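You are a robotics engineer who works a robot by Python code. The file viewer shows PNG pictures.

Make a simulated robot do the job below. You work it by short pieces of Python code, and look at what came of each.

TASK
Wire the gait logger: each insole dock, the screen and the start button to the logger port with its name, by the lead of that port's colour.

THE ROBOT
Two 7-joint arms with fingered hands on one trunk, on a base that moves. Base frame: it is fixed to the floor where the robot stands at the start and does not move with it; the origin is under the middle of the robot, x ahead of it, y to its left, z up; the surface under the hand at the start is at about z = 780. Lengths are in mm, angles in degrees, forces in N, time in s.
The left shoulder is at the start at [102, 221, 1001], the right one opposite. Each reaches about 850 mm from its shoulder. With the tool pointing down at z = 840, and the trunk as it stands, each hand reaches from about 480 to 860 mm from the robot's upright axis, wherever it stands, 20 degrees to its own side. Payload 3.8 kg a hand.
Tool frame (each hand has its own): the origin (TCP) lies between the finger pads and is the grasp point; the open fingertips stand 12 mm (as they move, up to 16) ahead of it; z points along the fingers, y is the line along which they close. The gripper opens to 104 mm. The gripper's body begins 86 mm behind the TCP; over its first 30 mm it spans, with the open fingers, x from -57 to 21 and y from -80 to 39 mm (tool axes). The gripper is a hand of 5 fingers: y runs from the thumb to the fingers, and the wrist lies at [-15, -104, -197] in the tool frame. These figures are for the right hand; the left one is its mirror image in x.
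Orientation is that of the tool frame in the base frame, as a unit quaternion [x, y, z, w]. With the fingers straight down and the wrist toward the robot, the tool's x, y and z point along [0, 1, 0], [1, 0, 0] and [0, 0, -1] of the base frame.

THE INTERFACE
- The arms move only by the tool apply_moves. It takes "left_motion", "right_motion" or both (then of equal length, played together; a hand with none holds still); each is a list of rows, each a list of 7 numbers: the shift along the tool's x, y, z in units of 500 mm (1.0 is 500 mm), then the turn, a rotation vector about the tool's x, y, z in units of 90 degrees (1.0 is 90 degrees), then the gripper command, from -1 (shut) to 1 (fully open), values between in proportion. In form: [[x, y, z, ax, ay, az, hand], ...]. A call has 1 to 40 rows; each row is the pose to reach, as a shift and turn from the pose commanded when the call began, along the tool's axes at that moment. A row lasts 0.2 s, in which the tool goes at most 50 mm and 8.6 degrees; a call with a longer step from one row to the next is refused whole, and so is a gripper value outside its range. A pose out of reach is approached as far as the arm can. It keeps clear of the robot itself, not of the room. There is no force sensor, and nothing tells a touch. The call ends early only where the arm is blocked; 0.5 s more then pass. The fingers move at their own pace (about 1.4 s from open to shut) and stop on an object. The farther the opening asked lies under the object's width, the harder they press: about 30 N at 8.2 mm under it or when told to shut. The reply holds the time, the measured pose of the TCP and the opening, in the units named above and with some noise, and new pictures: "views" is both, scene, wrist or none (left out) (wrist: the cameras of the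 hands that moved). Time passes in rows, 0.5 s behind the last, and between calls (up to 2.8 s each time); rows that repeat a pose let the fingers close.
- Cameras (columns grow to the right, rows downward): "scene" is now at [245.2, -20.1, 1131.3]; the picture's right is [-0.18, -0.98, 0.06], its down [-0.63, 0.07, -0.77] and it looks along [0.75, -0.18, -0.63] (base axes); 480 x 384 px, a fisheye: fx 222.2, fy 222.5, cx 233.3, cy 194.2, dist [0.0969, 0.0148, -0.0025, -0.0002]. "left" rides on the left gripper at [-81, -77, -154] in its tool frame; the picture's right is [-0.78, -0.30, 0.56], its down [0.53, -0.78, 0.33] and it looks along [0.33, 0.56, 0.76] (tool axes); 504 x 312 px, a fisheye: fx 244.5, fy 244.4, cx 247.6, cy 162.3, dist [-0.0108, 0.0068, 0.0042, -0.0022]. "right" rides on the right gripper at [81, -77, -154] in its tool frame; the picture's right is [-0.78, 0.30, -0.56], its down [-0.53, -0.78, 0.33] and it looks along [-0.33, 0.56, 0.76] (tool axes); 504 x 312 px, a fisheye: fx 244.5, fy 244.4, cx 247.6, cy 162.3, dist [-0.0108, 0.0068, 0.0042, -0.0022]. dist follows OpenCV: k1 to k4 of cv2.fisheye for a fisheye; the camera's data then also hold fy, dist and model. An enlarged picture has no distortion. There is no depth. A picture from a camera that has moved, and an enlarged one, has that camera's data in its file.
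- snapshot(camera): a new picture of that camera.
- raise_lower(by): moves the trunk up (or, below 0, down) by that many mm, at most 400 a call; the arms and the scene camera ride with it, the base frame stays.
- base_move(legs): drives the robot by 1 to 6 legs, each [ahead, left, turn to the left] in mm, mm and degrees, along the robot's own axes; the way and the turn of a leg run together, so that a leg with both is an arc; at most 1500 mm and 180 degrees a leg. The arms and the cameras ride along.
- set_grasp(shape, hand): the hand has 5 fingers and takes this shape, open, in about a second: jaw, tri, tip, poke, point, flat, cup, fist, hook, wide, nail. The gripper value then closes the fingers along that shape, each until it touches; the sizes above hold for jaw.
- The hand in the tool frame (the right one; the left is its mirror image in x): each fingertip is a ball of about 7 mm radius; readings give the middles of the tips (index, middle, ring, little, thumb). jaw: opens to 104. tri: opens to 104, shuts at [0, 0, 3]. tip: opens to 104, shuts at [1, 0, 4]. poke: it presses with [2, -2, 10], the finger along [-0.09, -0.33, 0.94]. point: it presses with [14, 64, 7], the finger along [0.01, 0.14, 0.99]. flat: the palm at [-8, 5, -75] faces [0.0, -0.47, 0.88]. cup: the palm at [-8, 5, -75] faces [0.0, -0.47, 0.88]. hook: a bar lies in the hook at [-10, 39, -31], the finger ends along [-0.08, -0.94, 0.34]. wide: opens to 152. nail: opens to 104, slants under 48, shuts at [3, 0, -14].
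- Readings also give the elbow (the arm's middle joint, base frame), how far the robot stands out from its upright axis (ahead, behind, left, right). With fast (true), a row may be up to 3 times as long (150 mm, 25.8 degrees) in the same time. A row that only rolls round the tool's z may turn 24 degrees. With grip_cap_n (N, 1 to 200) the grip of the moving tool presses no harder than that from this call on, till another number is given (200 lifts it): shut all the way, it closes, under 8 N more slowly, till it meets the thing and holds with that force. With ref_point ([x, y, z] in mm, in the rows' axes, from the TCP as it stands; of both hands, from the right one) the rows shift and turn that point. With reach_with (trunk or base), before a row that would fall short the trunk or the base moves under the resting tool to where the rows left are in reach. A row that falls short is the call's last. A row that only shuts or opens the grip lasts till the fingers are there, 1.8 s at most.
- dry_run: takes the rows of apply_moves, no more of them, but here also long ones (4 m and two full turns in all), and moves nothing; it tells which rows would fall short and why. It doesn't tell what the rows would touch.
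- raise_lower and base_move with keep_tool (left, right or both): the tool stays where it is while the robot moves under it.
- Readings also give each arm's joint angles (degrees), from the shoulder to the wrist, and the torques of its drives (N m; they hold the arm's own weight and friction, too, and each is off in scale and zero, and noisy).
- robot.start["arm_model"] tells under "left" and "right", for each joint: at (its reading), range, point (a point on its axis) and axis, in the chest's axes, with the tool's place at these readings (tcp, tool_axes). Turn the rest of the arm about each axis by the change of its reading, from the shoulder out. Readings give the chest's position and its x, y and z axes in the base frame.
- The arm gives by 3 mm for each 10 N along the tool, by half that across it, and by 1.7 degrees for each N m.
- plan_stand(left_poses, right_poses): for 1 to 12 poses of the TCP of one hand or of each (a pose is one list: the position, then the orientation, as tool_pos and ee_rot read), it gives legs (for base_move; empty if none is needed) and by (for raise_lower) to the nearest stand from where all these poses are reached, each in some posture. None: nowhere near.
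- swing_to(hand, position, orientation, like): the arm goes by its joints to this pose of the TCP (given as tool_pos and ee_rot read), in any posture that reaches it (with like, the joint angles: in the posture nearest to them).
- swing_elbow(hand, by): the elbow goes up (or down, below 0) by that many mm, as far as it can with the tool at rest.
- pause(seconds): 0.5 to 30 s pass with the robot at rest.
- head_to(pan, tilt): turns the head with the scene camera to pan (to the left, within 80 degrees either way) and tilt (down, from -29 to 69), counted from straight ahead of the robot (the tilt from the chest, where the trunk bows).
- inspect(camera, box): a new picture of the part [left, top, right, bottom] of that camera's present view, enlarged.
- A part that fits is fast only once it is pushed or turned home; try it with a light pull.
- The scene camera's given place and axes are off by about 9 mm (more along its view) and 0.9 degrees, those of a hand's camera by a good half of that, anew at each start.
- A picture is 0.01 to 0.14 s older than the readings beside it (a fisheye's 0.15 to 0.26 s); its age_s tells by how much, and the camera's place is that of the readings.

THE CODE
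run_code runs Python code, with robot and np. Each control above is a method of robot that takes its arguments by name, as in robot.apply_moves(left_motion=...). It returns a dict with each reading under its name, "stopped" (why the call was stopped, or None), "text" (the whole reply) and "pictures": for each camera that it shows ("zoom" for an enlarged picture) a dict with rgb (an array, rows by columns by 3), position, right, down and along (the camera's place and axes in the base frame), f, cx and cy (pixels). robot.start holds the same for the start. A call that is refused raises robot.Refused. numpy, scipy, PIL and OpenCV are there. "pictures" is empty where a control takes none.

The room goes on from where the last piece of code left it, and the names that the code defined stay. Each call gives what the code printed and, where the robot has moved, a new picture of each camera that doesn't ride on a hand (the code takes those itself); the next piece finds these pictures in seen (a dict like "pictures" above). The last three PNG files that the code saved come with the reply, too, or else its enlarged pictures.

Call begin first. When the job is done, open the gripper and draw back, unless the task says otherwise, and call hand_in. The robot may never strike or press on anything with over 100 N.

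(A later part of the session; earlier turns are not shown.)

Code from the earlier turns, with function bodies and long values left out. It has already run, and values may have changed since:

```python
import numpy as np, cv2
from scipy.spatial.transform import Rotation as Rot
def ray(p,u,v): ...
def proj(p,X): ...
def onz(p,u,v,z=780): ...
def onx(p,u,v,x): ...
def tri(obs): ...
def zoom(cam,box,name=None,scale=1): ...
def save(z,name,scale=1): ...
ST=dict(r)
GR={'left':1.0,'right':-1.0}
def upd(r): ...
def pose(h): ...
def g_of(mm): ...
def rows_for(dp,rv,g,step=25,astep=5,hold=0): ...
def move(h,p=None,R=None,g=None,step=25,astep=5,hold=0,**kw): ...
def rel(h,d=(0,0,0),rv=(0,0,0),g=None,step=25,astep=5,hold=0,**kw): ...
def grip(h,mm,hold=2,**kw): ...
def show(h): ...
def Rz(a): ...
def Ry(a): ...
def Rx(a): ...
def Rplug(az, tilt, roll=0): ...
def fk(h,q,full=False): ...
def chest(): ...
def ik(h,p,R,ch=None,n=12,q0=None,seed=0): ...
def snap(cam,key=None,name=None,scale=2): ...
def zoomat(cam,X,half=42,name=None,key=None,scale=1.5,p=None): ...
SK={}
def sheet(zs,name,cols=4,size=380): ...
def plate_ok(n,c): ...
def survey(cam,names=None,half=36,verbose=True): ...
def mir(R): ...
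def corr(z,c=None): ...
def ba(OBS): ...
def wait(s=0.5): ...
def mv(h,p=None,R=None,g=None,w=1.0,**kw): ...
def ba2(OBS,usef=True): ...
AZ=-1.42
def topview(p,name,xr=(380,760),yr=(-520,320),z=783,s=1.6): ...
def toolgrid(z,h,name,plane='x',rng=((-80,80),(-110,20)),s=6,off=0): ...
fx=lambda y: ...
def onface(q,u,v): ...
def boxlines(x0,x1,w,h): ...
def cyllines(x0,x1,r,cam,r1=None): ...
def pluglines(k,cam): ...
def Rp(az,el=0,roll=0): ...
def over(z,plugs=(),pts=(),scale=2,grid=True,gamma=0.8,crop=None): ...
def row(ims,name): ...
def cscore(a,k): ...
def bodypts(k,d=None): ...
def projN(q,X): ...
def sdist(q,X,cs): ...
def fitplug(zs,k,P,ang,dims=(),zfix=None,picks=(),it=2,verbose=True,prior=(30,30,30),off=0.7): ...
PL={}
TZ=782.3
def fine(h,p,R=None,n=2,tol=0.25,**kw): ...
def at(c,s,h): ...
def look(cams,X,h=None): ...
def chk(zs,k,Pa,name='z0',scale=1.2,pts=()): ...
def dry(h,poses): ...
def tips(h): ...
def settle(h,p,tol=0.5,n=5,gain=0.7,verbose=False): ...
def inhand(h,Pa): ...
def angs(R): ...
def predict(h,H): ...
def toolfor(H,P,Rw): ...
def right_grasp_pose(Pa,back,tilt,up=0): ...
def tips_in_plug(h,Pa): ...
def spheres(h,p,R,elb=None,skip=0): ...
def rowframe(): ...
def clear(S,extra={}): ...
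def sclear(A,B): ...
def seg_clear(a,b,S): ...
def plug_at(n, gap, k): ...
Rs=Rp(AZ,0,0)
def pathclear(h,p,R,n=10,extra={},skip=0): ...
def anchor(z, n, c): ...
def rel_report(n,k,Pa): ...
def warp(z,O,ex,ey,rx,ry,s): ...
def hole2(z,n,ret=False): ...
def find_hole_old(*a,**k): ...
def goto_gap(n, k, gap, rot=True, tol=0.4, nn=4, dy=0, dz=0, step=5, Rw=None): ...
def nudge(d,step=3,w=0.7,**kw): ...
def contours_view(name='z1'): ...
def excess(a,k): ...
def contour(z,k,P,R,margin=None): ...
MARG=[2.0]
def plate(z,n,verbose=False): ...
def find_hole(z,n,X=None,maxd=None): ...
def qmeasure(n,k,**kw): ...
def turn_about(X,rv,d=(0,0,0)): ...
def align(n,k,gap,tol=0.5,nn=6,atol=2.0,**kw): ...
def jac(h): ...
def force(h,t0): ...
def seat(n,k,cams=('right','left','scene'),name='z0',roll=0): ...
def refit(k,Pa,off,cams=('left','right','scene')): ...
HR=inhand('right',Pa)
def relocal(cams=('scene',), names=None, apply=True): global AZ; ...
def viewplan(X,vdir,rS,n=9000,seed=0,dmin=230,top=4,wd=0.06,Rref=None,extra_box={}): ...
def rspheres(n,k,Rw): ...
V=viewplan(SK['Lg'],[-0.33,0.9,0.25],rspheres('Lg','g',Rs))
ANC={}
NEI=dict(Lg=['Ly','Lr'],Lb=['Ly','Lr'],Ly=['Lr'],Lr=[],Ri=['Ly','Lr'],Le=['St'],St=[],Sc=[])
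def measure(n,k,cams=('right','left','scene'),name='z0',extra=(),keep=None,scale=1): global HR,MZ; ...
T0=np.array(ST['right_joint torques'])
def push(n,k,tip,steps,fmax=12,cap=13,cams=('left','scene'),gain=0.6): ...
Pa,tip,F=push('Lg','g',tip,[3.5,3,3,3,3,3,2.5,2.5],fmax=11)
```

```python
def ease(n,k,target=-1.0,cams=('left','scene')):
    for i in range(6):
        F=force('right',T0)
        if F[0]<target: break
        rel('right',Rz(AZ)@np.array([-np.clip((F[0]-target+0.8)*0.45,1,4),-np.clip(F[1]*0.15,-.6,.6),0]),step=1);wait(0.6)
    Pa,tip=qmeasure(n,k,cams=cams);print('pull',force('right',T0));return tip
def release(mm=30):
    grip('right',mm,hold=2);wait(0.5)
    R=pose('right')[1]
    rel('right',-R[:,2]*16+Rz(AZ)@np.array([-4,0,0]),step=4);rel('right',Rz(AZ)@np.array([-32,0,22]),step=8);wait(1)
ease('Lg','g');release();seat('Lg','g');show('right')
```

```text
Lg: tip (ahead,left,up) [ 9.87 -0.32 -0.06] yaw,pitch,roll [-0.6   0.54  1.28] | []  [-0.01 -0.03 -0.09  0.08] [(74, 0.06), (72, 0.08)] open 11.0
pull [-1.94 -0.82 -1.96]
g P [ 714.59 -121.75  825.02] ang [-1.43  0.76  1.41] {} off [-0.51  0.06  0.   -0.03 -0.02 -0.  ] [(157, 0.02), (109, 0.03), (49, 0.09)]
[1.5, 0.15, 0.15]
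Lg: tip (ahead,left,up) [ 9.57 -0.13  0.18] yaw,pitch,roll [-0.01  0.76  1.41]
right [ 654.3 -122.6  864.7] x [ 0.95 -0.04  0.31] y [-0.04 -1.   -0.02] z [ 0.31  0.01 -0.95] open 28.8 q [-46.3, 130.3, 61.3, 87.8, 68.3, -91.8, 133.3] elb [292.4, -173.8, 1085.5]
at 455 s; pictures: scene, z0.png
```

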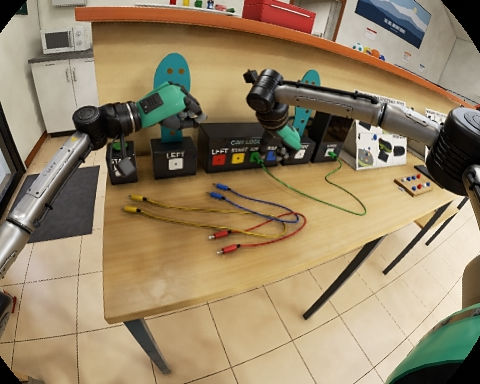

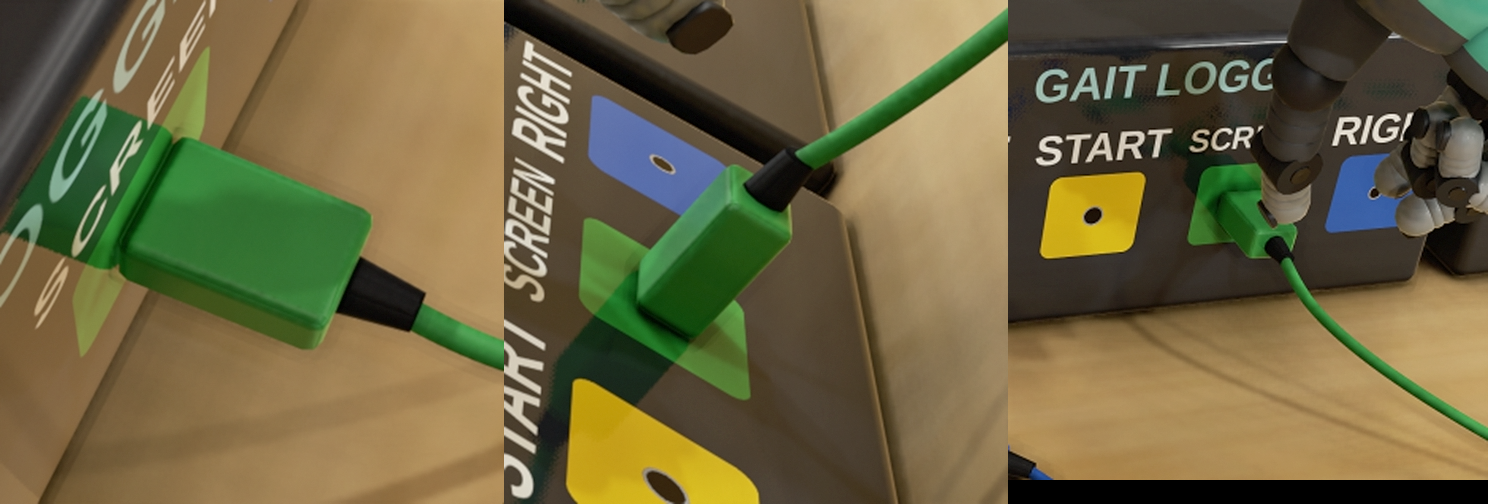

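```python
mv('right',[580,-150,930],Rplug(30,15),step=15,w=0);mv('right',[520,-150,1000],Rplug(60,10),step=20,w=0.5)
print(pathclear('left',[560,330,960],Rplug(80,-40,-20)))
mv('left',[620,150,980],None,step=15,w=0);mv('left',[560,330,960],Rplug(80,-40,-20),step=15,w=0.5);show('left');print(ST['stands out'])
p,R=pose('right');o=ik('right',p,R,n=1,q0=[110,50,-88,100,60,-90,70]);print(o);show('right')
r=upd(robot.swing_to(hand='right',position=[float(x) for x in p],orientation=[float(x) for x in Rot.from_matrix(R).as_quat()],like=[float(x) for x in o[0][1]]));wait(1);show('right')
```

```text
((np.float64(40.8), 'insL', 1), 242)
left [562.2 331.6 959.9] x [ 0.35  0.71 -0.61] y [ 0.93 -0.16  0.34] z [ 0.14 -0.68 -0.72] open 0.0 q [109.7, 70.0, -81.7, 123.8, 76.4, -30.9, 61.2] elb [226.7, 738.1, 1016.6]
[597.0, 316.0, 554.0, 575.0]
[(np.float64(23.132019948499348), array([106.45,  85.41, -55.22, 112.16,  76.32, -91.87,  56.14]), array([ 147.79, -256.31, 1020.8 ]))]
right [ 519.2 -149.1  999.2] x [0.5  0.85 0.17] y [ 0.86 -0.5  -0.  ] z [ 0.09  0.15 -0.98] open 28.8 q [-18.3, 94.4, 67.7, 112.0, 79.5, -88.5, 57.0] elb [138.7, -255.7, 1037.9]
right [ 519.2 -149.2  998.6] x [0.5  0.85 0.18] y [ 0.86 -0.51 -0.  ] z [ 0.09  0.15 -0.98] open 28.9 q [-42.5, 93.5, 92.3, 112.6, 78.0, -89.9, 57.1] elb [142.0, -257.4, 1031.4]
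at 474 s; pictures: scene
```

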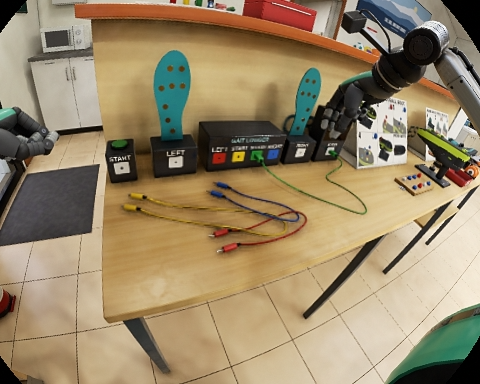

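```python
r=upd(robot.swing_elbow(hand='left',by=-120));wait(0.5);show('left');print(ST['stands out'])
p=np.array([590,0,960.]);R=Rplug(15,10,15)
o=ik('right',p,R,n=1,q0=[110,40,-90,80,70,-90,130]);print(o,pathclear('right',p,R))
try:
    r=upd(robot.swing_to(hand='right',position=[float(x) for x in p],orientation=[float(x) for x in Rot.from_matrix(R).as_quat()],like=[float(x) for x in o[0][1]]));wait(1);show('right');print(r['text'][:300])
except robot.Refused as e: print(e)
```

```text
left [561.3 331.9 959.7] x [ 0.35  0.72 -0.6 ] y [ 0.93 -0.17  0.34] z [ 0.14 -0.68 -0.72] open 0.0 q [63.2, 54.1, -29.0, 123.7, 68.5, -53.0, 50.6] elb [245.1, 702.2, 895.8]
[597.0, 316.0, 529.0, 574.0]
[(np.float64(10.78007224384804), array([ 137.1 ,   50.4 ,  -99.42,   95.79,   85.32, -104.22,  119.99]), array([ 286.28, -173.41, 1100.72]))] ((np.float64(125.0), 'insL', 6), 288)
right [588.7   0.4 958.7] x [0.96 0.21 0.17] y [ 0.25 -0.93 -0.26] z [ 0.1   0.29 -0.95] open 28.8 q [132.0, 50.9, -93.4, 96.2, 82.2, -106.7, 120.0] elb [291.8, -173.1, 1088.8]
clock: 481.6
left_tool_pos: [561.7, 331.5, 960.9]
left_ee_rot: [0.748, 0.549, -0.154, 0.341]
left_opening: 0.0
left_shape: fist
left_fingertips: [[-5.7, -4.8, -58.0], [9.3, -6.3, -57.3], [24.5, -10.0, -62.9], [37.0, -10.2, -67.3], [-20.0, 18.4, -19.3]]
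left_joint angles: [62.9, 53.7, -28.8, 123.6, 6
at 483 s; pictures: scene
```

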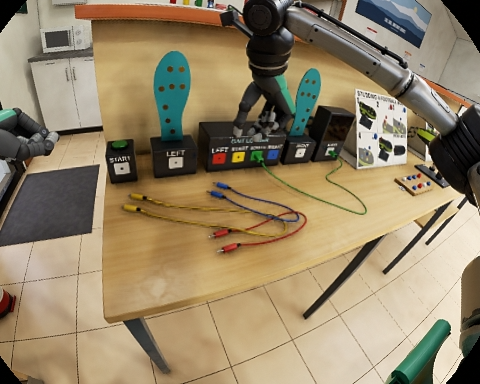

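```python
def over_plug(k,Pa,tilt=9,back=17.5,h=28,mm=22,cams=('right','scene')):
    P,a=Pa;ax=Rp(a[0])[:,0];R=Rplug(a[0],tilt);tgt=P-back*ax
    mv('right',tgt+[0,0,h+45]-R@np.array([0,0,4]),R,g=g_of(mm),step=15,w=0)
    mv('right',tgt+[0,0,h]-R@np.array([0,0,4]),R,step=10)
    zs=look(cams,P-8*ax);off=[0.05]+[1.5]*(len(cams)-1)
    MARG[0]=5;Pa=fitplug(zs,k,P,a,zfix=TZ+5.9,off=off,verbose=False,prior=(15,3,1));MARG[0]=2;Pa=fitplug(zs,k,*Pa,zfix=TZ+5.9,off=off,prior=(15,3,1))
    chk(zs,k,Pa,scale=1.3 if len(cams)==2 else 1,pts=tips('right')[[0,1,4]]);return Pa[0],np.array([Pa[1][0],0,0])
Pa=over_plug('b',(PL['b2'][0],np.array([48.5,0,0])),cams=('right','left','scene'));show('right');print(ST['right_fingertips'])
```

```text
b P [627.15  45.87 788.17] ang [47.89 -0.04  0.11] {} off [ 0.    0.   -0.25  0.34 -0.62 -0.48] [(131, 0.05), (156, 0.07), (130, 0.06)]
right [615.1  31.7 819.8] x [0.65 0.74 0.16] y [ 0.75 -0.66  0.  ] z [ 0.11  0.12 -0.99] open 20.6 q [123.0, 53.5, -104.9, 110.0, 58.4, -81.9, 104.7] elb [294.5, -184.2, 1043.5]
[[9.1, 17.7, 3.3], [-9.3, 18.0, 4.2], [-25.1, -6.9, -55.9], [-35.6, -8.0, -61.7], [0.4, -18.9, 3.5]]
at 487 s; pictures: scene, z0.png
```

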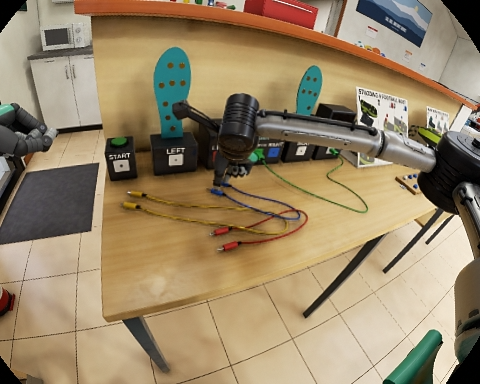

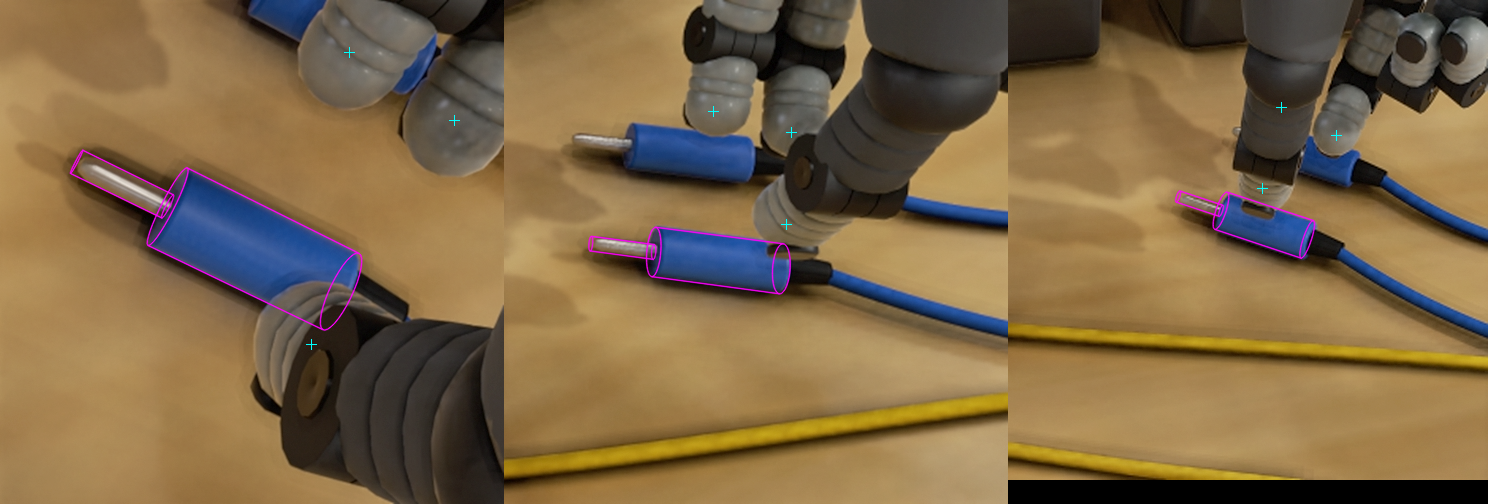

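```python
def descend(Pa,tilt=9,back=17.5,zs=(798,796,795,794,793),fmax=2.0):
    P,a=Pa;ax=Rp(a[0])[:,0];R=Rplug(a[0],tilt);T=P-back*ax-R@np.array([0,0,5])
    T[2]=802;settle('right',T,1.0,n=3);t0=np.array(ST['right_joint torques'])
    for z in zs:
        T[2]=z;e=T-pose('right')[0];rel('right',e*[0.6,0.6,1],step=1.5);wait(0.6);F=force('right',t0)
        print(z,pose('right')[0]-T,'F',F,'tips z',tips('right')[[0,1,4],2]-TZ)
        if F[2]<-fmax: break
descend(Pa)
zs=look(['right','left','scene'],Pa[0]-12*Rp(*Pa[1])[:,0]);chk(zs,'b',Pa,scale=1,pts=tips('right')[[0,1,4]])
```

```text
798 [ 1.31 -0.61  0.9 ] F [-0.33 -0.07  0.24] tips z [14.85 11.   13.17]
796 [ 0.11 -0.41  1.2 ] F [ 0.65  0.3  -1.13] tips z [13.15  9.3  11.47]
795 [-2.89  1.59  0.6 ] F [-0.44  0.27  0.45] tips z [11.52  7.7   9.88]
794 [-0.89  0.39 -0.9 ] F [-0.26 -0.47 -1.82] tips z [9.07 6.52 7.33]
793 [ 1.61 -0.41  0.2 ] F [ 0.47 -0.04 -3.53] tips z [9.17 5.12 7.43]
at 497 s; pictures: scene, z0.png
```

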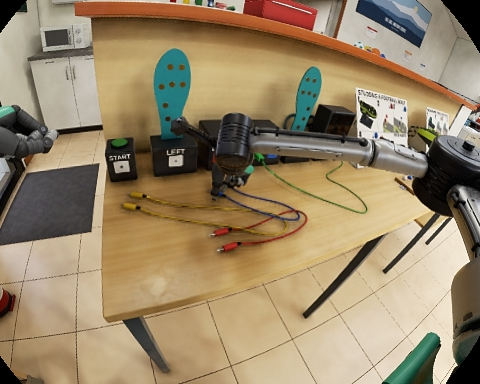

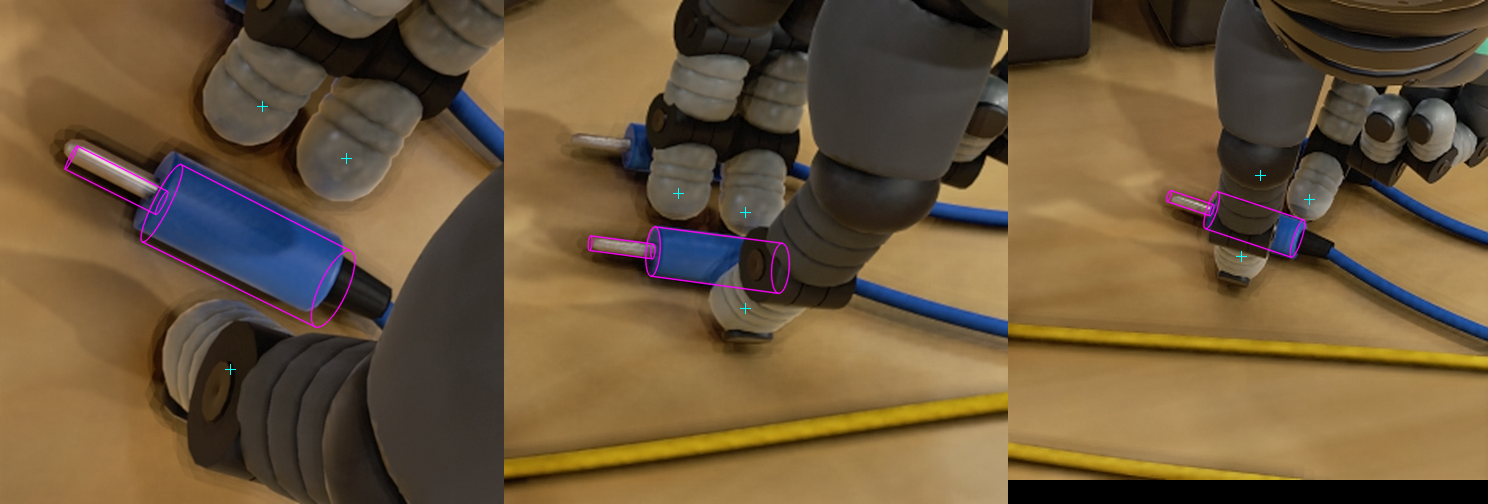

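```python
def rel_fit(k,Pa):
    zs=look(['right'],Pa[0]-10*Rp(*Pa[1])[:,0]);MARG[0]=4;Pb=fitplug(zs,k,*Pa,zfix=TZ+5.9,off=0.05,verbose=False,prior=(15,3,1));MARG[0]=2
    Pb=fitplug(zs,k,*Pb,zfix=TZ+5.9,off=0.05,prior=(15,3,1));Pb=(Pb[0],np.array([Pb[1][0],0,0]));print(tips_in_plug('right',Pb)[[0,1,4]].ravel());return Pb
Pb=rel_fit('b',Pa)
def close_lift(k,Pb,cap=8,h=25):
    grip('right',16,hold=1,grip_cap_n=cap);grip('right',0,hold=4);wait(0.5);print(ST['right_opening'],ST['right_fingertips'])
    rel('right',[0,0,h],step=5);wait(1)
    zs,Pa=refit(k,(Pb[0]+[0,0,h-2],Pb[1]),[.05,1,1],cams=('right','left','scene'))
    Pa=(Pa[0],np.array([Pa[1][0],Pa[1][1],0]))
    Hh=inhand('right',Pa);print('in hand',Hh[0],angs(Hh[1]@np.diag([1.,-1,-1])),'open',ST['right_opening'],tips_in_plug('right',Pa)[[0,1,4]].ravel())
    chk(zs,k,Pa,scale=1,pts=tips('right')[[0,1,4]]);return Pa,Hh
Pa,HR=close_lift('b',Pb)
```

```text
b P [629.35  46.29 788.15] ang [47.89  0.02  0.13] {} off [ 0. -0.] [(163, 0.05)]
[ -9.62 -17.73   3.32 -25.87 -18.8   -0.73 -18.52  18.78   1.58]
9.9 [[8.0, 10.7, 4.6], [-8.7, 11.9, 3.4], [-25.3, -4.3, -66.2], [-36.8, -4.7, -70.9], [-0.7, -9.4, 2.3]]
b P [630.76  48.79 810.41] ang [47.86  0.02  0.  ] {} off [0. 0. 0. 0. 0. 0.] [(1, 0.0), 0, 0]
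in hand [21.37  0.24 10.02] [0.48 9.13 0.  ] open 0.1 [-12.89  -3.17   3.72 -29.61  -4.31   2.55 -22.69   2.95   4.47]
at 502 s; pictures: scene, z0.png
```

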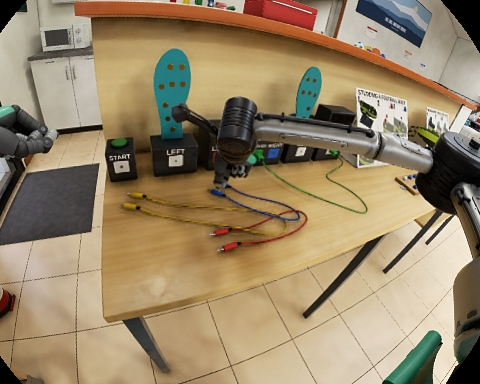

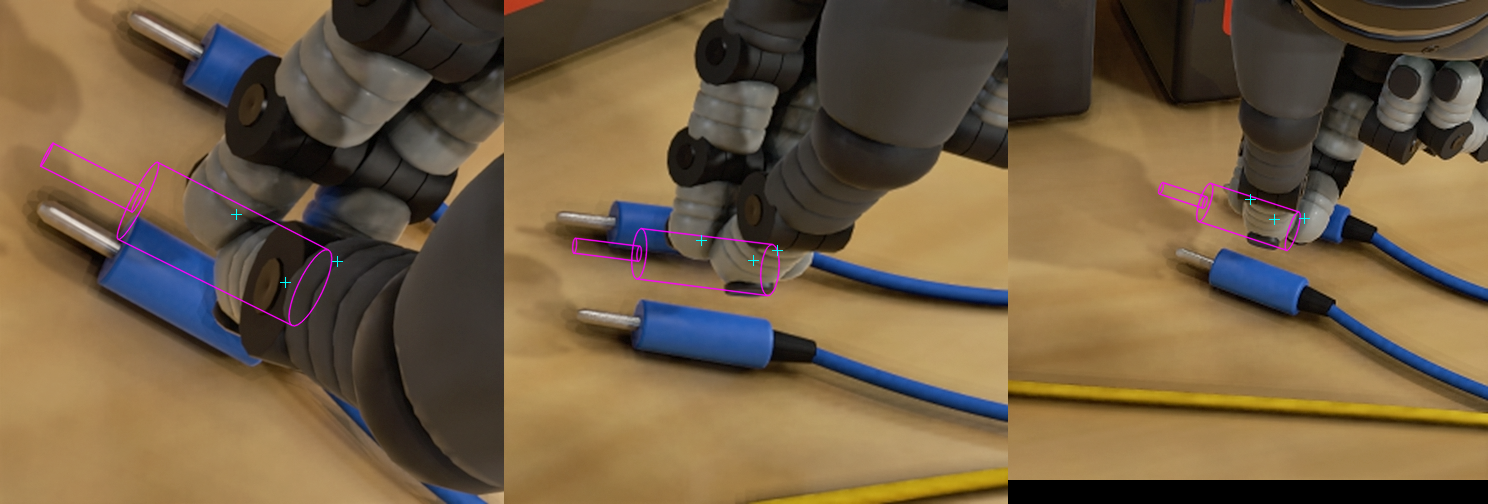

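```python
grip('right',22);rel('right',[0,0,40],step=10)
upd(robot.set_grasp(shape='nail',hand='right'));grip('right',22)
mv('right',[600,40,900],Rplug(70,0));grip('right',12);wait(0.5);print(ST['right_fingertips'],ST['right_opening'])
p,R=pose('right');X=p+R@np.array([0,0,-25]);print((snap('left')['position']-X)@R,(snap('scene')['position']-X)@R)
z=look(['left'],X,{'left':50})[0];toolgrid(z,'right','z0',off=2,rng=((-50,50),(-60,10)),s=10)
z=look(['right'],p+R@np.array([0,0,-14]),{'right':28})[0];save(z,'z1',1.6)
```

```text
[[2.3, 12.6, -14.6], [-8.7, -3.3, -47.5], [-24.9, -7.6, -55.3], [-35.9, -8.3, -60.8], [2.5, -14.5, -15.0]] 12.7
[ 273.79 -269.65 -170.31] [  34.11 -401.38 -214.19]
at 514 s; pictures: scene, z0.png, z1.png
```

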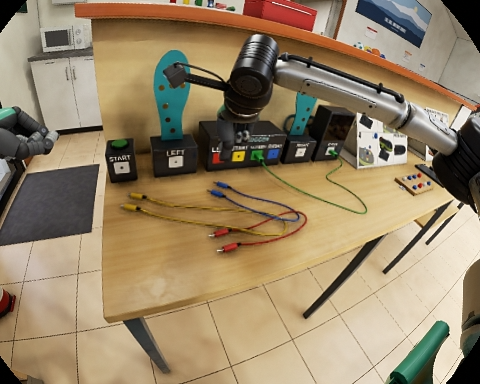

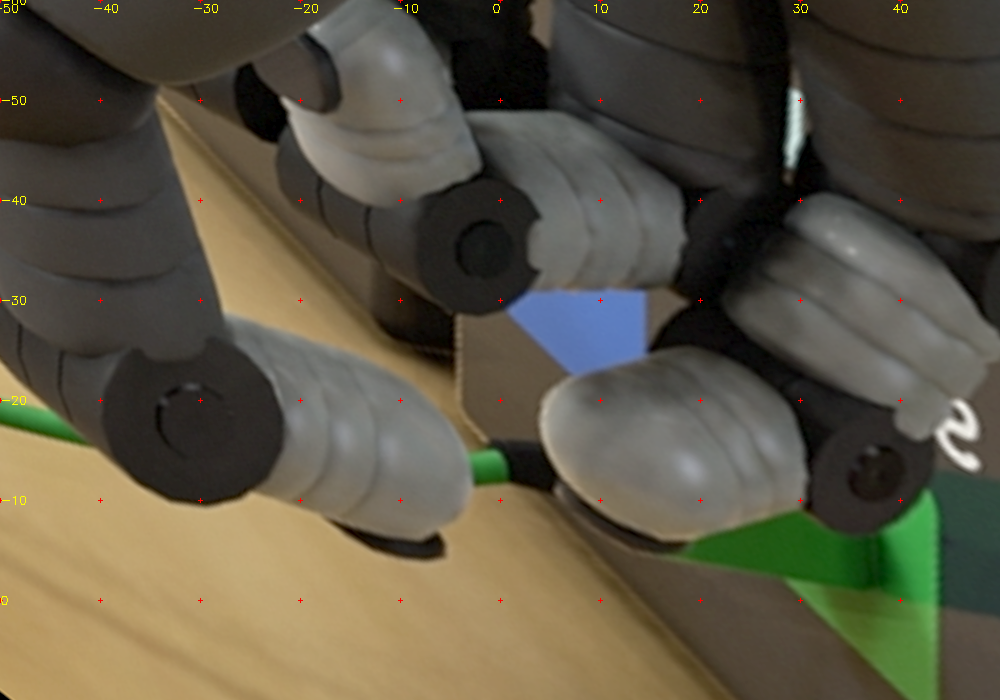

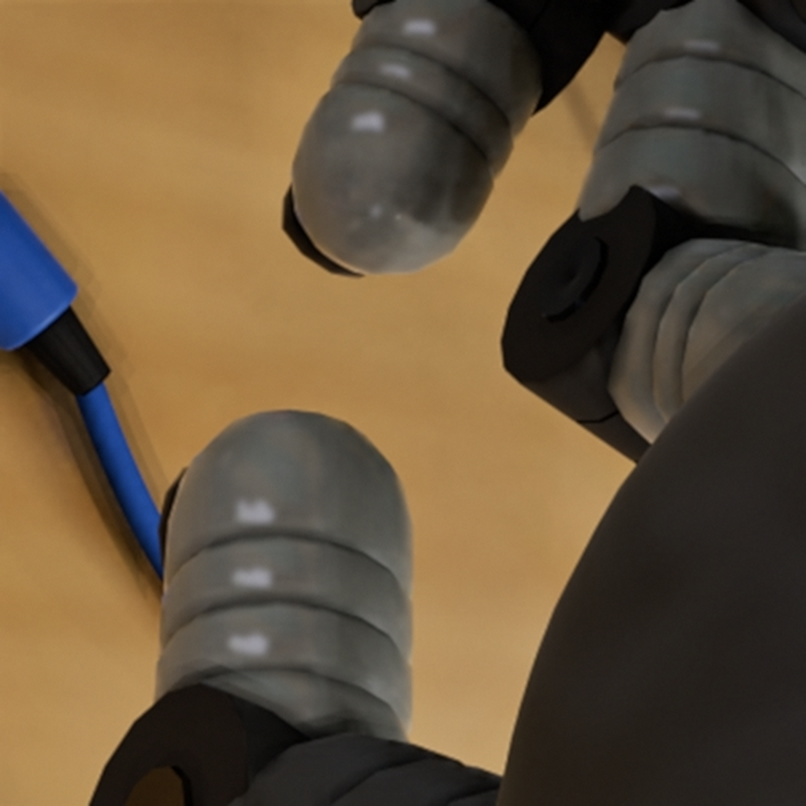

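```python
NT=np.array([2.3,-0.8,-14.5])
def over_nail(k,Pa,back=17,tilt=0,mm=20,cams=('right','left','scene'),h=26):
    P,a=Pa;ax=Rp(a[0])[:,0];R=Rplug(a[0],tilt);tgt=P-back*ax
    if pose('right')[0][2]>tgt[2]+h+30: mv('right',tgt+[0,0,h+40]-R@NT,R,g=g_of(mm),step=15,w=0)
    mv('right',tgt+[0,0,h]-R@NT,R,g=g_of(mm),step=10)
    zs=look(cams,P-8*ax);off=[0.05]+[1.5]*(len(cams)-1)
    MARG[0]=5;Pa=fitplug(zs,k,P,a,zfix=TZ+5.9,off=off,verbose=False,prior=(15,3,1));MARG[0]=2;Pa=fitplug(zs,k,*Pa,zfix=TZ+5.9,off=off,prior=(15,3,1))
    chk(zs,k,Pa,scale=1.3 if len(cams)==2 else 1,pts=tips('right')[[0,4]]);return Pa[0],np.array([Pa[1][0],0,0])
def descend_nail(Pa,back=17,tilt=0,hs=(11.5,9.5,8.3,7.3,6.3,5.3),fmax=1.6,lat=0):
    P,a=Pa;Rw=Rp(a[0]);R=Rplug(a[0],tilt);T=P-back*Rw[:,0]+lat*Rw[:,1]-R@NT;z0=TZ-(R@NT)[2]
    T[2]=z0+15;settle('right',T,1.0,n=3);t0=np.array(ST['right_joint torques'])
    for h in hs:
        T[2]=z0+h;e=T-pose('right')[0];rel('right',e*[0.4,0.4,1],step=1.5);wait(0.6);F=force('right',t0)
        print(h,pose('right')[0]-T,'F',F,'tips z',tips('right')[[0,4],2]-TZ)
        if F[2]<-fmax: break
Pa=over_nail('b',Pb,mm=19)
descend_nail(Pa)
Pb=rel_fit('b',Pa)
zs=look(['right','left','scene'],Pa[0]-12*Rp(*Pa[1])[:,0]);chk(zs,'b',Pb,scale=1,pts=tips('right')[[0,4]],name='z1')
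```

```text
b P [630.34  44.67 788.1 ] ang [44.85  0.06  0.08] {} off [ 0.    0.   -1.75 -0.82  0.17 -1.05] [(124, 0.1), (96, 0.06), (64, 0.05)]
11.5 [ 0.18 -1.49  1.5 ] F [ 0.67  0.46 -4.38] tips z [11.42 13.89]
b P [629.88  43.64 788.09] ang [44.54  0.06  0.24] {} off [ 0. -0.] [(127, 0.1)]
[-14.82 -18.75   5.63 -28.12   1.16  40.19 -17.44  15.26   8.1 ]
at 523 s; pictures: scene, z0.png, z1.png
```

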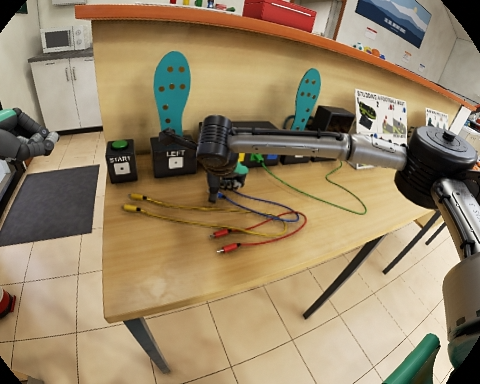

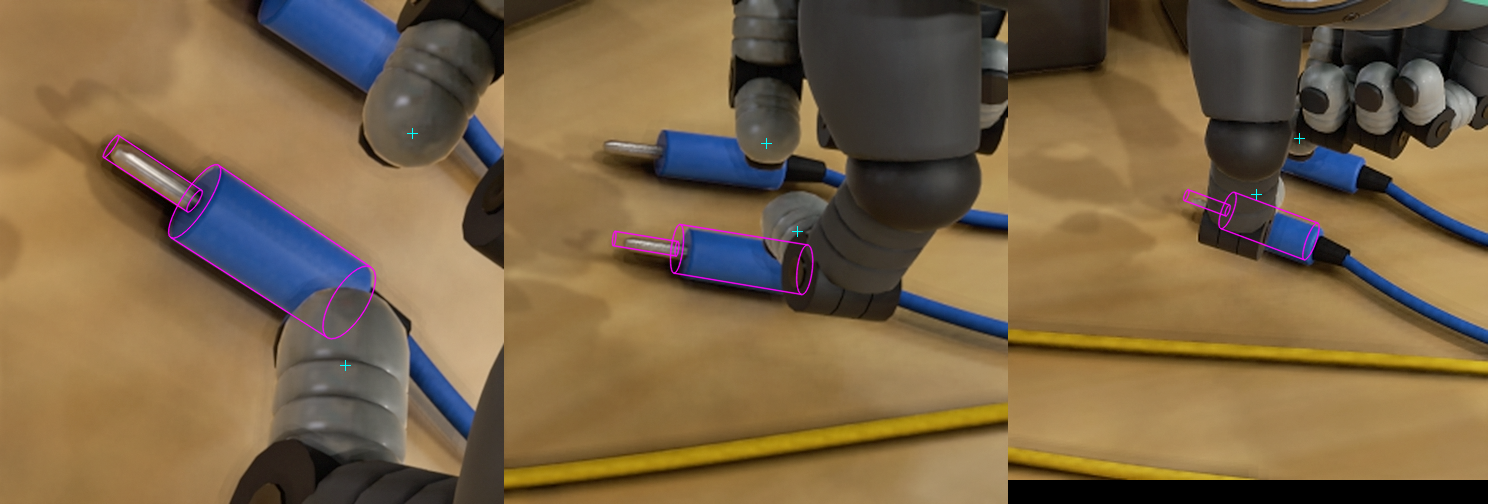

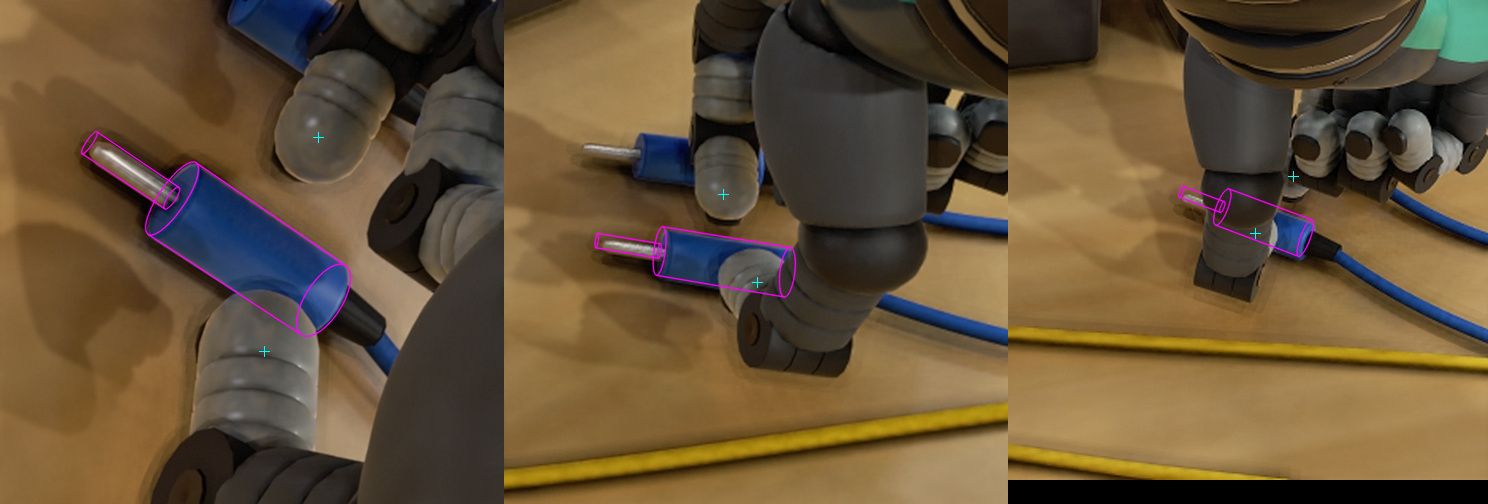

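```python
t0=np.array(ST['right_joint torques'])
R=pose('right')[1]
rel('right',[0,0,1.5]);wait(0.6);print(force('right',t0),tips('right')[[0,4],2]-TZ)
t0=np.array(ST['right_joint torques'])
grip('right',34);wait(0.6);print(force('right',t0),ST['right_fingertips'])
zs=look(['left','scene'],Pa[0]-12*Rp(*Pa[1])[:,0]+R[:,1]*20,{'left':45,'scene':45})
grip('right',22);wait(0.6);print(force('right',t0),ST['right_fingertips'])
zs+=look(['left'],Pa[0]-12*Rp(*Pa[1])[:,0]+R[:,1]*20,{'left':45})
row([over(z,scale=1.2,grid=False) for z in zs],'z0')
```

```text
[-0.35 -0.42  2.54] [12.4 13.8]
[-0.49  0.33  1.73] [[2.3, 23.5, -13.5], [-8.7, -3.3, -47.5], [-24.9, -7.6, -55.3], [-35.9, -8.3, -60.8], [1.8, -25.1, -14.5]]
[ 0.04 -0.12 -0.89] [[3.0, 18.6, -14.0], [-8.7, -3.3, -47.5], [-24.9, -7.6, -55.3], [-37.2, -8.0, -62.3], [2.5, -19.4, -14.7]]
at 528 s; pictures: scene, z0.png
```

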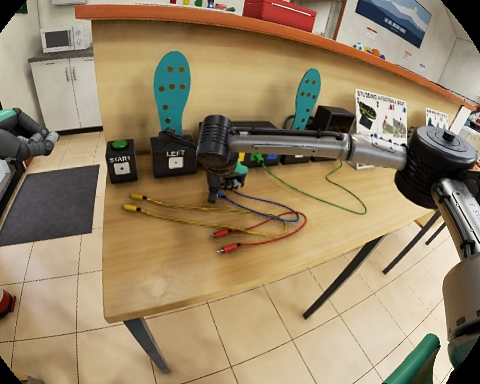

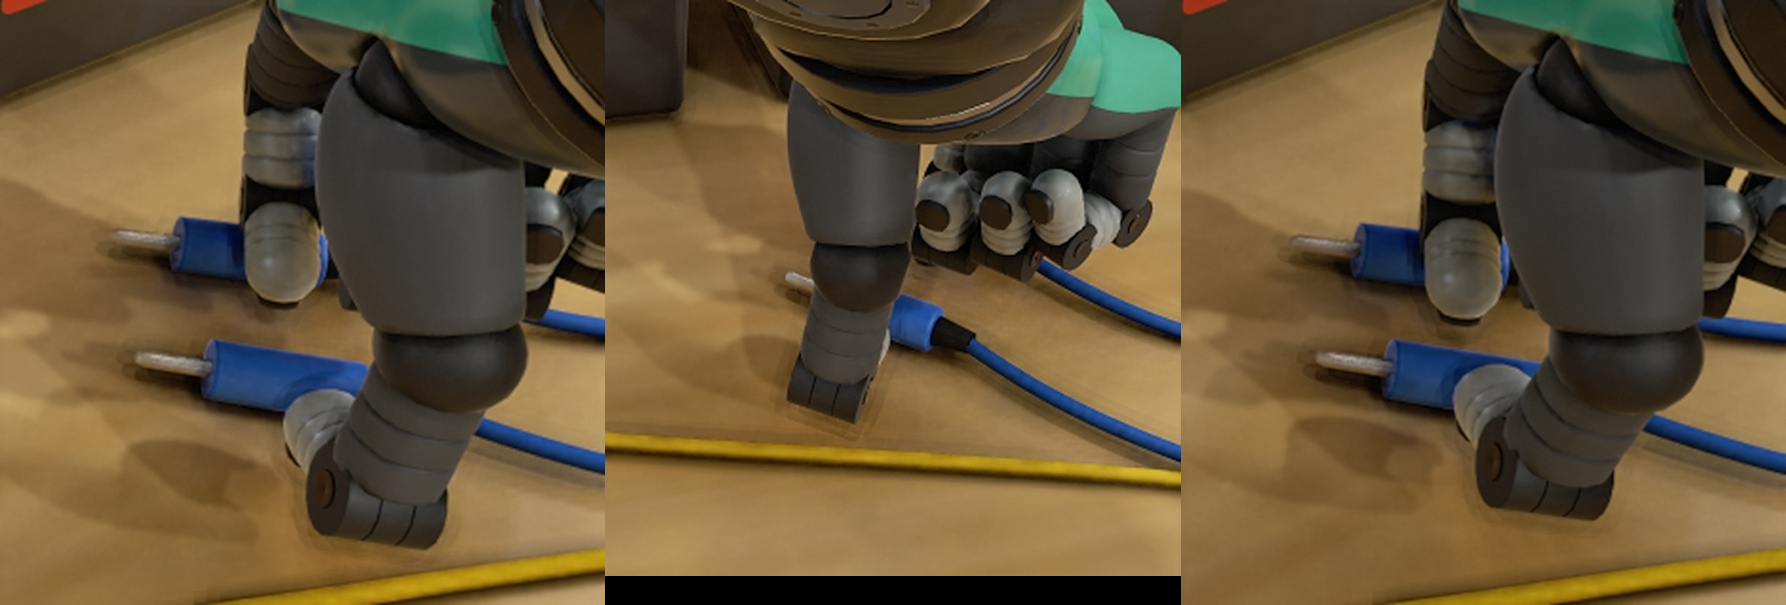

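```python
rel('right',[0,0,45],step=10);wait(0.5)
upd(robot.set_grasp(shape='poke',hand='right'));GR['right']=1.0;rel('right',[0,0,0],hold=3);wait(0.5)
def locate(k,Pa,cams=('left','scene'),name='z0'):
    zs=look(cams,Pa[0]-8*Rp(*Pa[1])[:,0])
    MARG[0]=7;Pa=fitplug(zs,k,*Pa,zfix=TZ+5.9,off=1,verbose=False,prior=(15,3,1),it=3);MARG[0]=2;Pa=fitplug(zs,k,*Pa,zfix=TZ+5.9,off=1,prior=(15,3,1))
    if name: chk(zs,k,Pa,scale=1,name=name)
    return Pa[0],np.array([Pa[1][0],0,0])
B1p=locate('b',(PL['b1'][0],np.array([48,0,0.])),cams=('right','left'))
def shove(Pa,side,dist,back=16,start=18):
    Rw=Rp(Pa[1][0]);c=Pa[0]-back*Rw[:,0];nr=Rw[:,1]*side;R=Rplug(Pa[1][0],0);tl=np.array([3.1,-0.1,3.0])
    X=lambda s,h:np.r_[(c+nr*s)[:2],TZ+h]-R@tl
    mv('right',X(-start,30),R,step=10,w=0.6);mv('right',X(-start,9.5),R,step=5,w=0.6)
    mv('right',X(dist-13,9.5),R,step=3,w=0.6);mv('right',X(dist-17,50),R,step=8,w=0.6)
shove(B1p,-1,24)
z=look(['left'],[645,15,788],{'left':70})[0];save(z,'z1',1.5)
```

```text
b P [658.56  17.41 788.13] ang [47.56 -0.01  0.1 ] {} off [ 0.89  0.2  -0.29 -0.63] [(146, 0.05), (140, 0.07)]
at 542 s; pictures: scene, z0.png, z1.png
```

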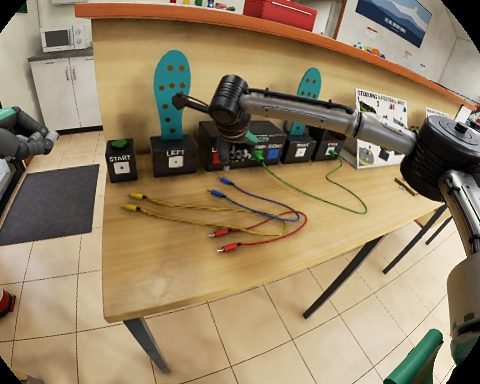

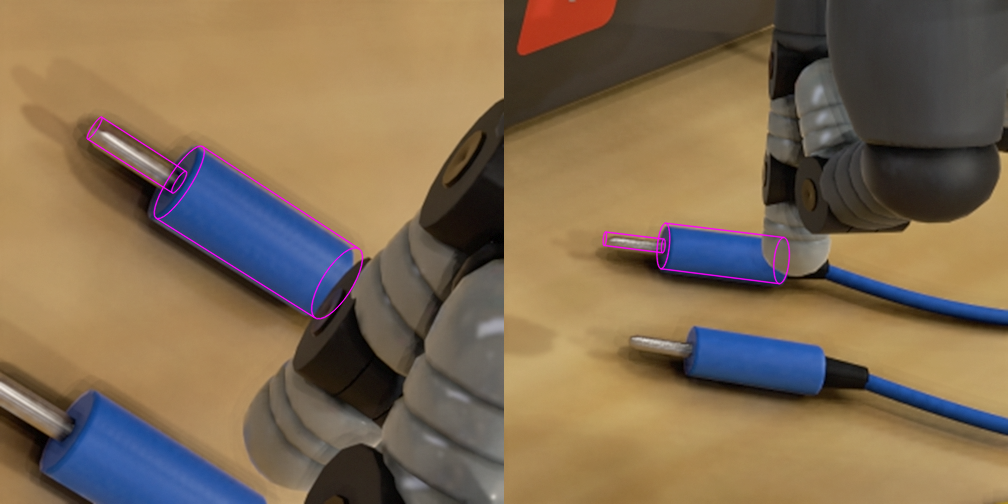

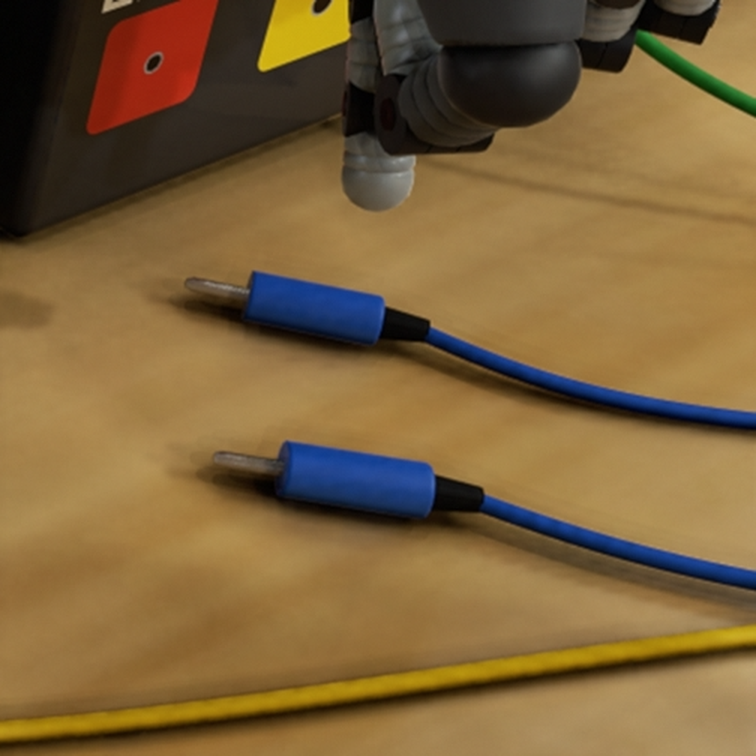

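```python
upd(robot.set_grasp(shape='nail',hand='right'));grip('right',22)
Pa=over_nail('b',Pb,mm=22)
descend_nail(Pa)
Pb=rel_fit('b',Pa)
zs=look(['right','left','scene'],Pa[0]-12*Rp(*Pa[1])[:,0]);chk(zs,'b',Pb,scale=1,pts=tips('right')[[0,4]],name='z1')
```

```text
b P [629.38  43.6  788.13] ang [45.12  0.06  0.28] {} off [ 0.   -0.   -0.36 -0.37  1.31 -0.49] [(124, 0.05), (111, 0.06), (72, 0.06)]
11.5 [-0.13 -1.26  1.  ] F [-0.04  0.21 -0.36] tips z [12.45 12.55]
9.5 [ 0.37  0.04 -1.2 ] F [-0.15  0.26 -0.1 ] tips z [8.25 8.35]
8.3 [ 0.37 -0.06  0.  ] F [-0.04  0.05 -0.6 ] tips z [8.25 8.35]
7.3 [ 0.17 -0.36 -0.5 ] F [-0.3   0.31 -0.07] tips z [6.8  6.81]
6.3 [0.57 0.24 0.9 ] F [ 0.01  0.04 -0.45] tips z [7.12 7.29]
5.3 [-1.53  1.74  1.3 ] F [-0.14 -0.43 -2.6 ] tips z [6.73 6.68]
b P [630.22  44.16 788.11] ang [45.    0.05 -0.06] {} off [ 0. -0.] [(148, 0.1)]
[-18.53 -16.32   0.93 -28.68   6.01  33.06 -16.95  20.57   0.88]
at 557 s; pictures: scene, z0.png, z1.png
```

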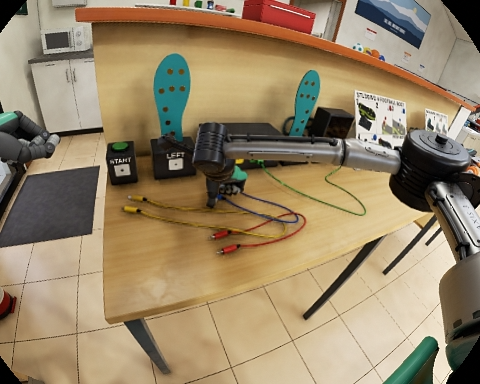

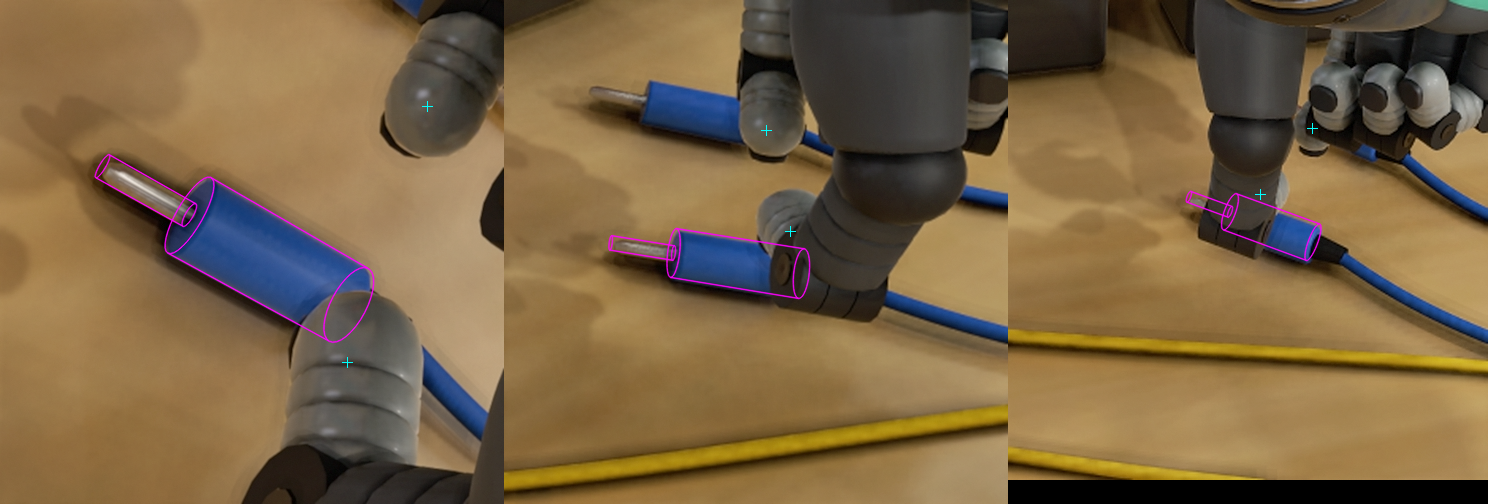

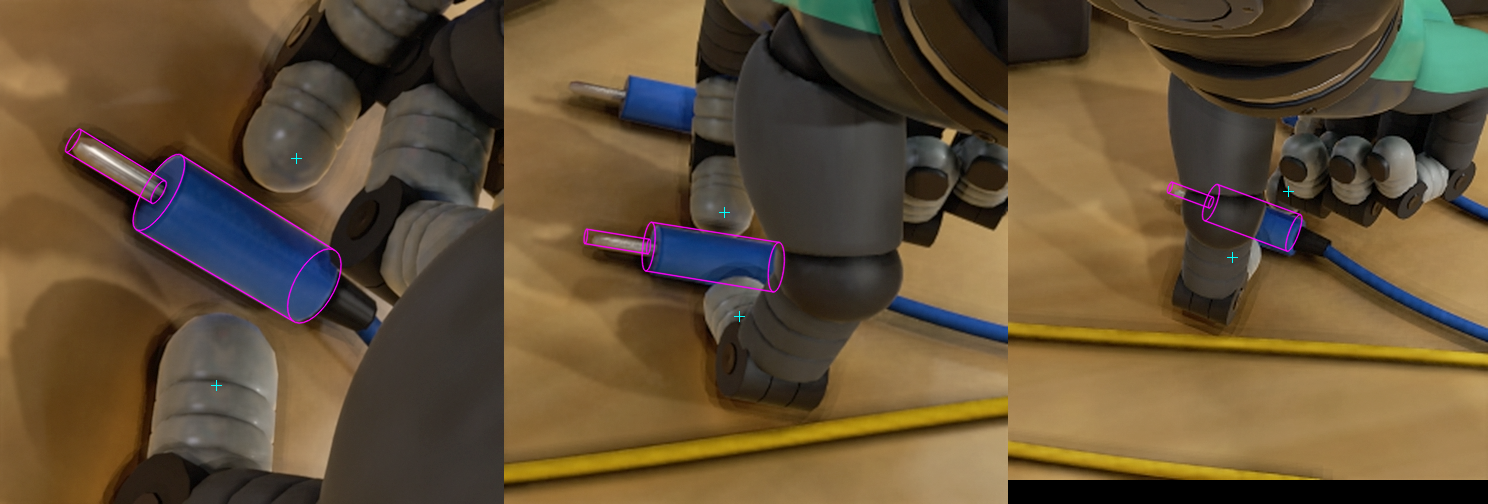

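```python
def held(k,Pa,cams=('right','left','scene'),name='z0'):
    zs,Pa=refit(k,Pa,[.05]+[1]*(len(cams)-1),cams=cams)
    p,R=pose('right');ax=Rp(*Pa[1])[:,0]
    # roll is free for a round plug: take it from the hand
    y=-R[:,1]-(-R[:,1]@ax)*ax;y/=np.linalg.norm(y);Pa=(Pa[0],angs(np.array([ax,y,np.cross(ax,y)]).T))
    Hh=inhand('right',Pa);print(ST['clock'],'in hand',Hh[0],angs(Hh[1]@np.diag([1.,-1,-1])),'open',ST['right_opening'],tips_in_plug('right',Pa)[[0,4]].ravel())
    chk(zs,k,Pa,scale=1,pts=tips('right')[[0,4]],name=name);return Pa,Hh
grip('right',0,hold=3,grip_cap_n=5);print(ST['right_opening'],ST['right_fingertips'])
rel('right',[0,0,24],step=8);wait(1)
Pa,HR=held('b',(Pb[0]+[0,0,22],Pb[1]))
wait(4)
Pa,HR=held('b',Pa,name='z1')
```

```text
6.7 [[3.4, 8.9, -14.9], [-9.1, -3.4, -57.4], [-24.8, -6.7, -63.6], [-35.9, -6.4, -68.2], [3.2, -13.0, -15.2]]
b P [627.16  45.09 811.05] ang [47.17  0.04 -0.87] {} off [-0.   -0.   -0.02  0.15  1.07 -0.16] [(111, 0.05), (113, 0.05), (49, 0.13)]
561.4 in hand [ 20.84  -3.89 -13.  ] [-2.61  0.12  0.01] open 6.5 [-17.32 -12.41   0.36 -17.21   9.91   2.16]
b P [627.72  44.97 810.68] ang [46.18  0.33 -6.06] {} off [-0.    0.   -0.17  0.06  1.13 -0.08] [(111, 0.05), (109, 0.05), (46, 0.12)]
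565.4 in hand [ 21.15  -3.41 -12.62] [-1.62 -0.16 -0.  ] open 6.2 [-17.4  -12.22   0.82 -17.66  10.1    2.63]
at 565 s; pictures: scene, z0.png, z1.png
```

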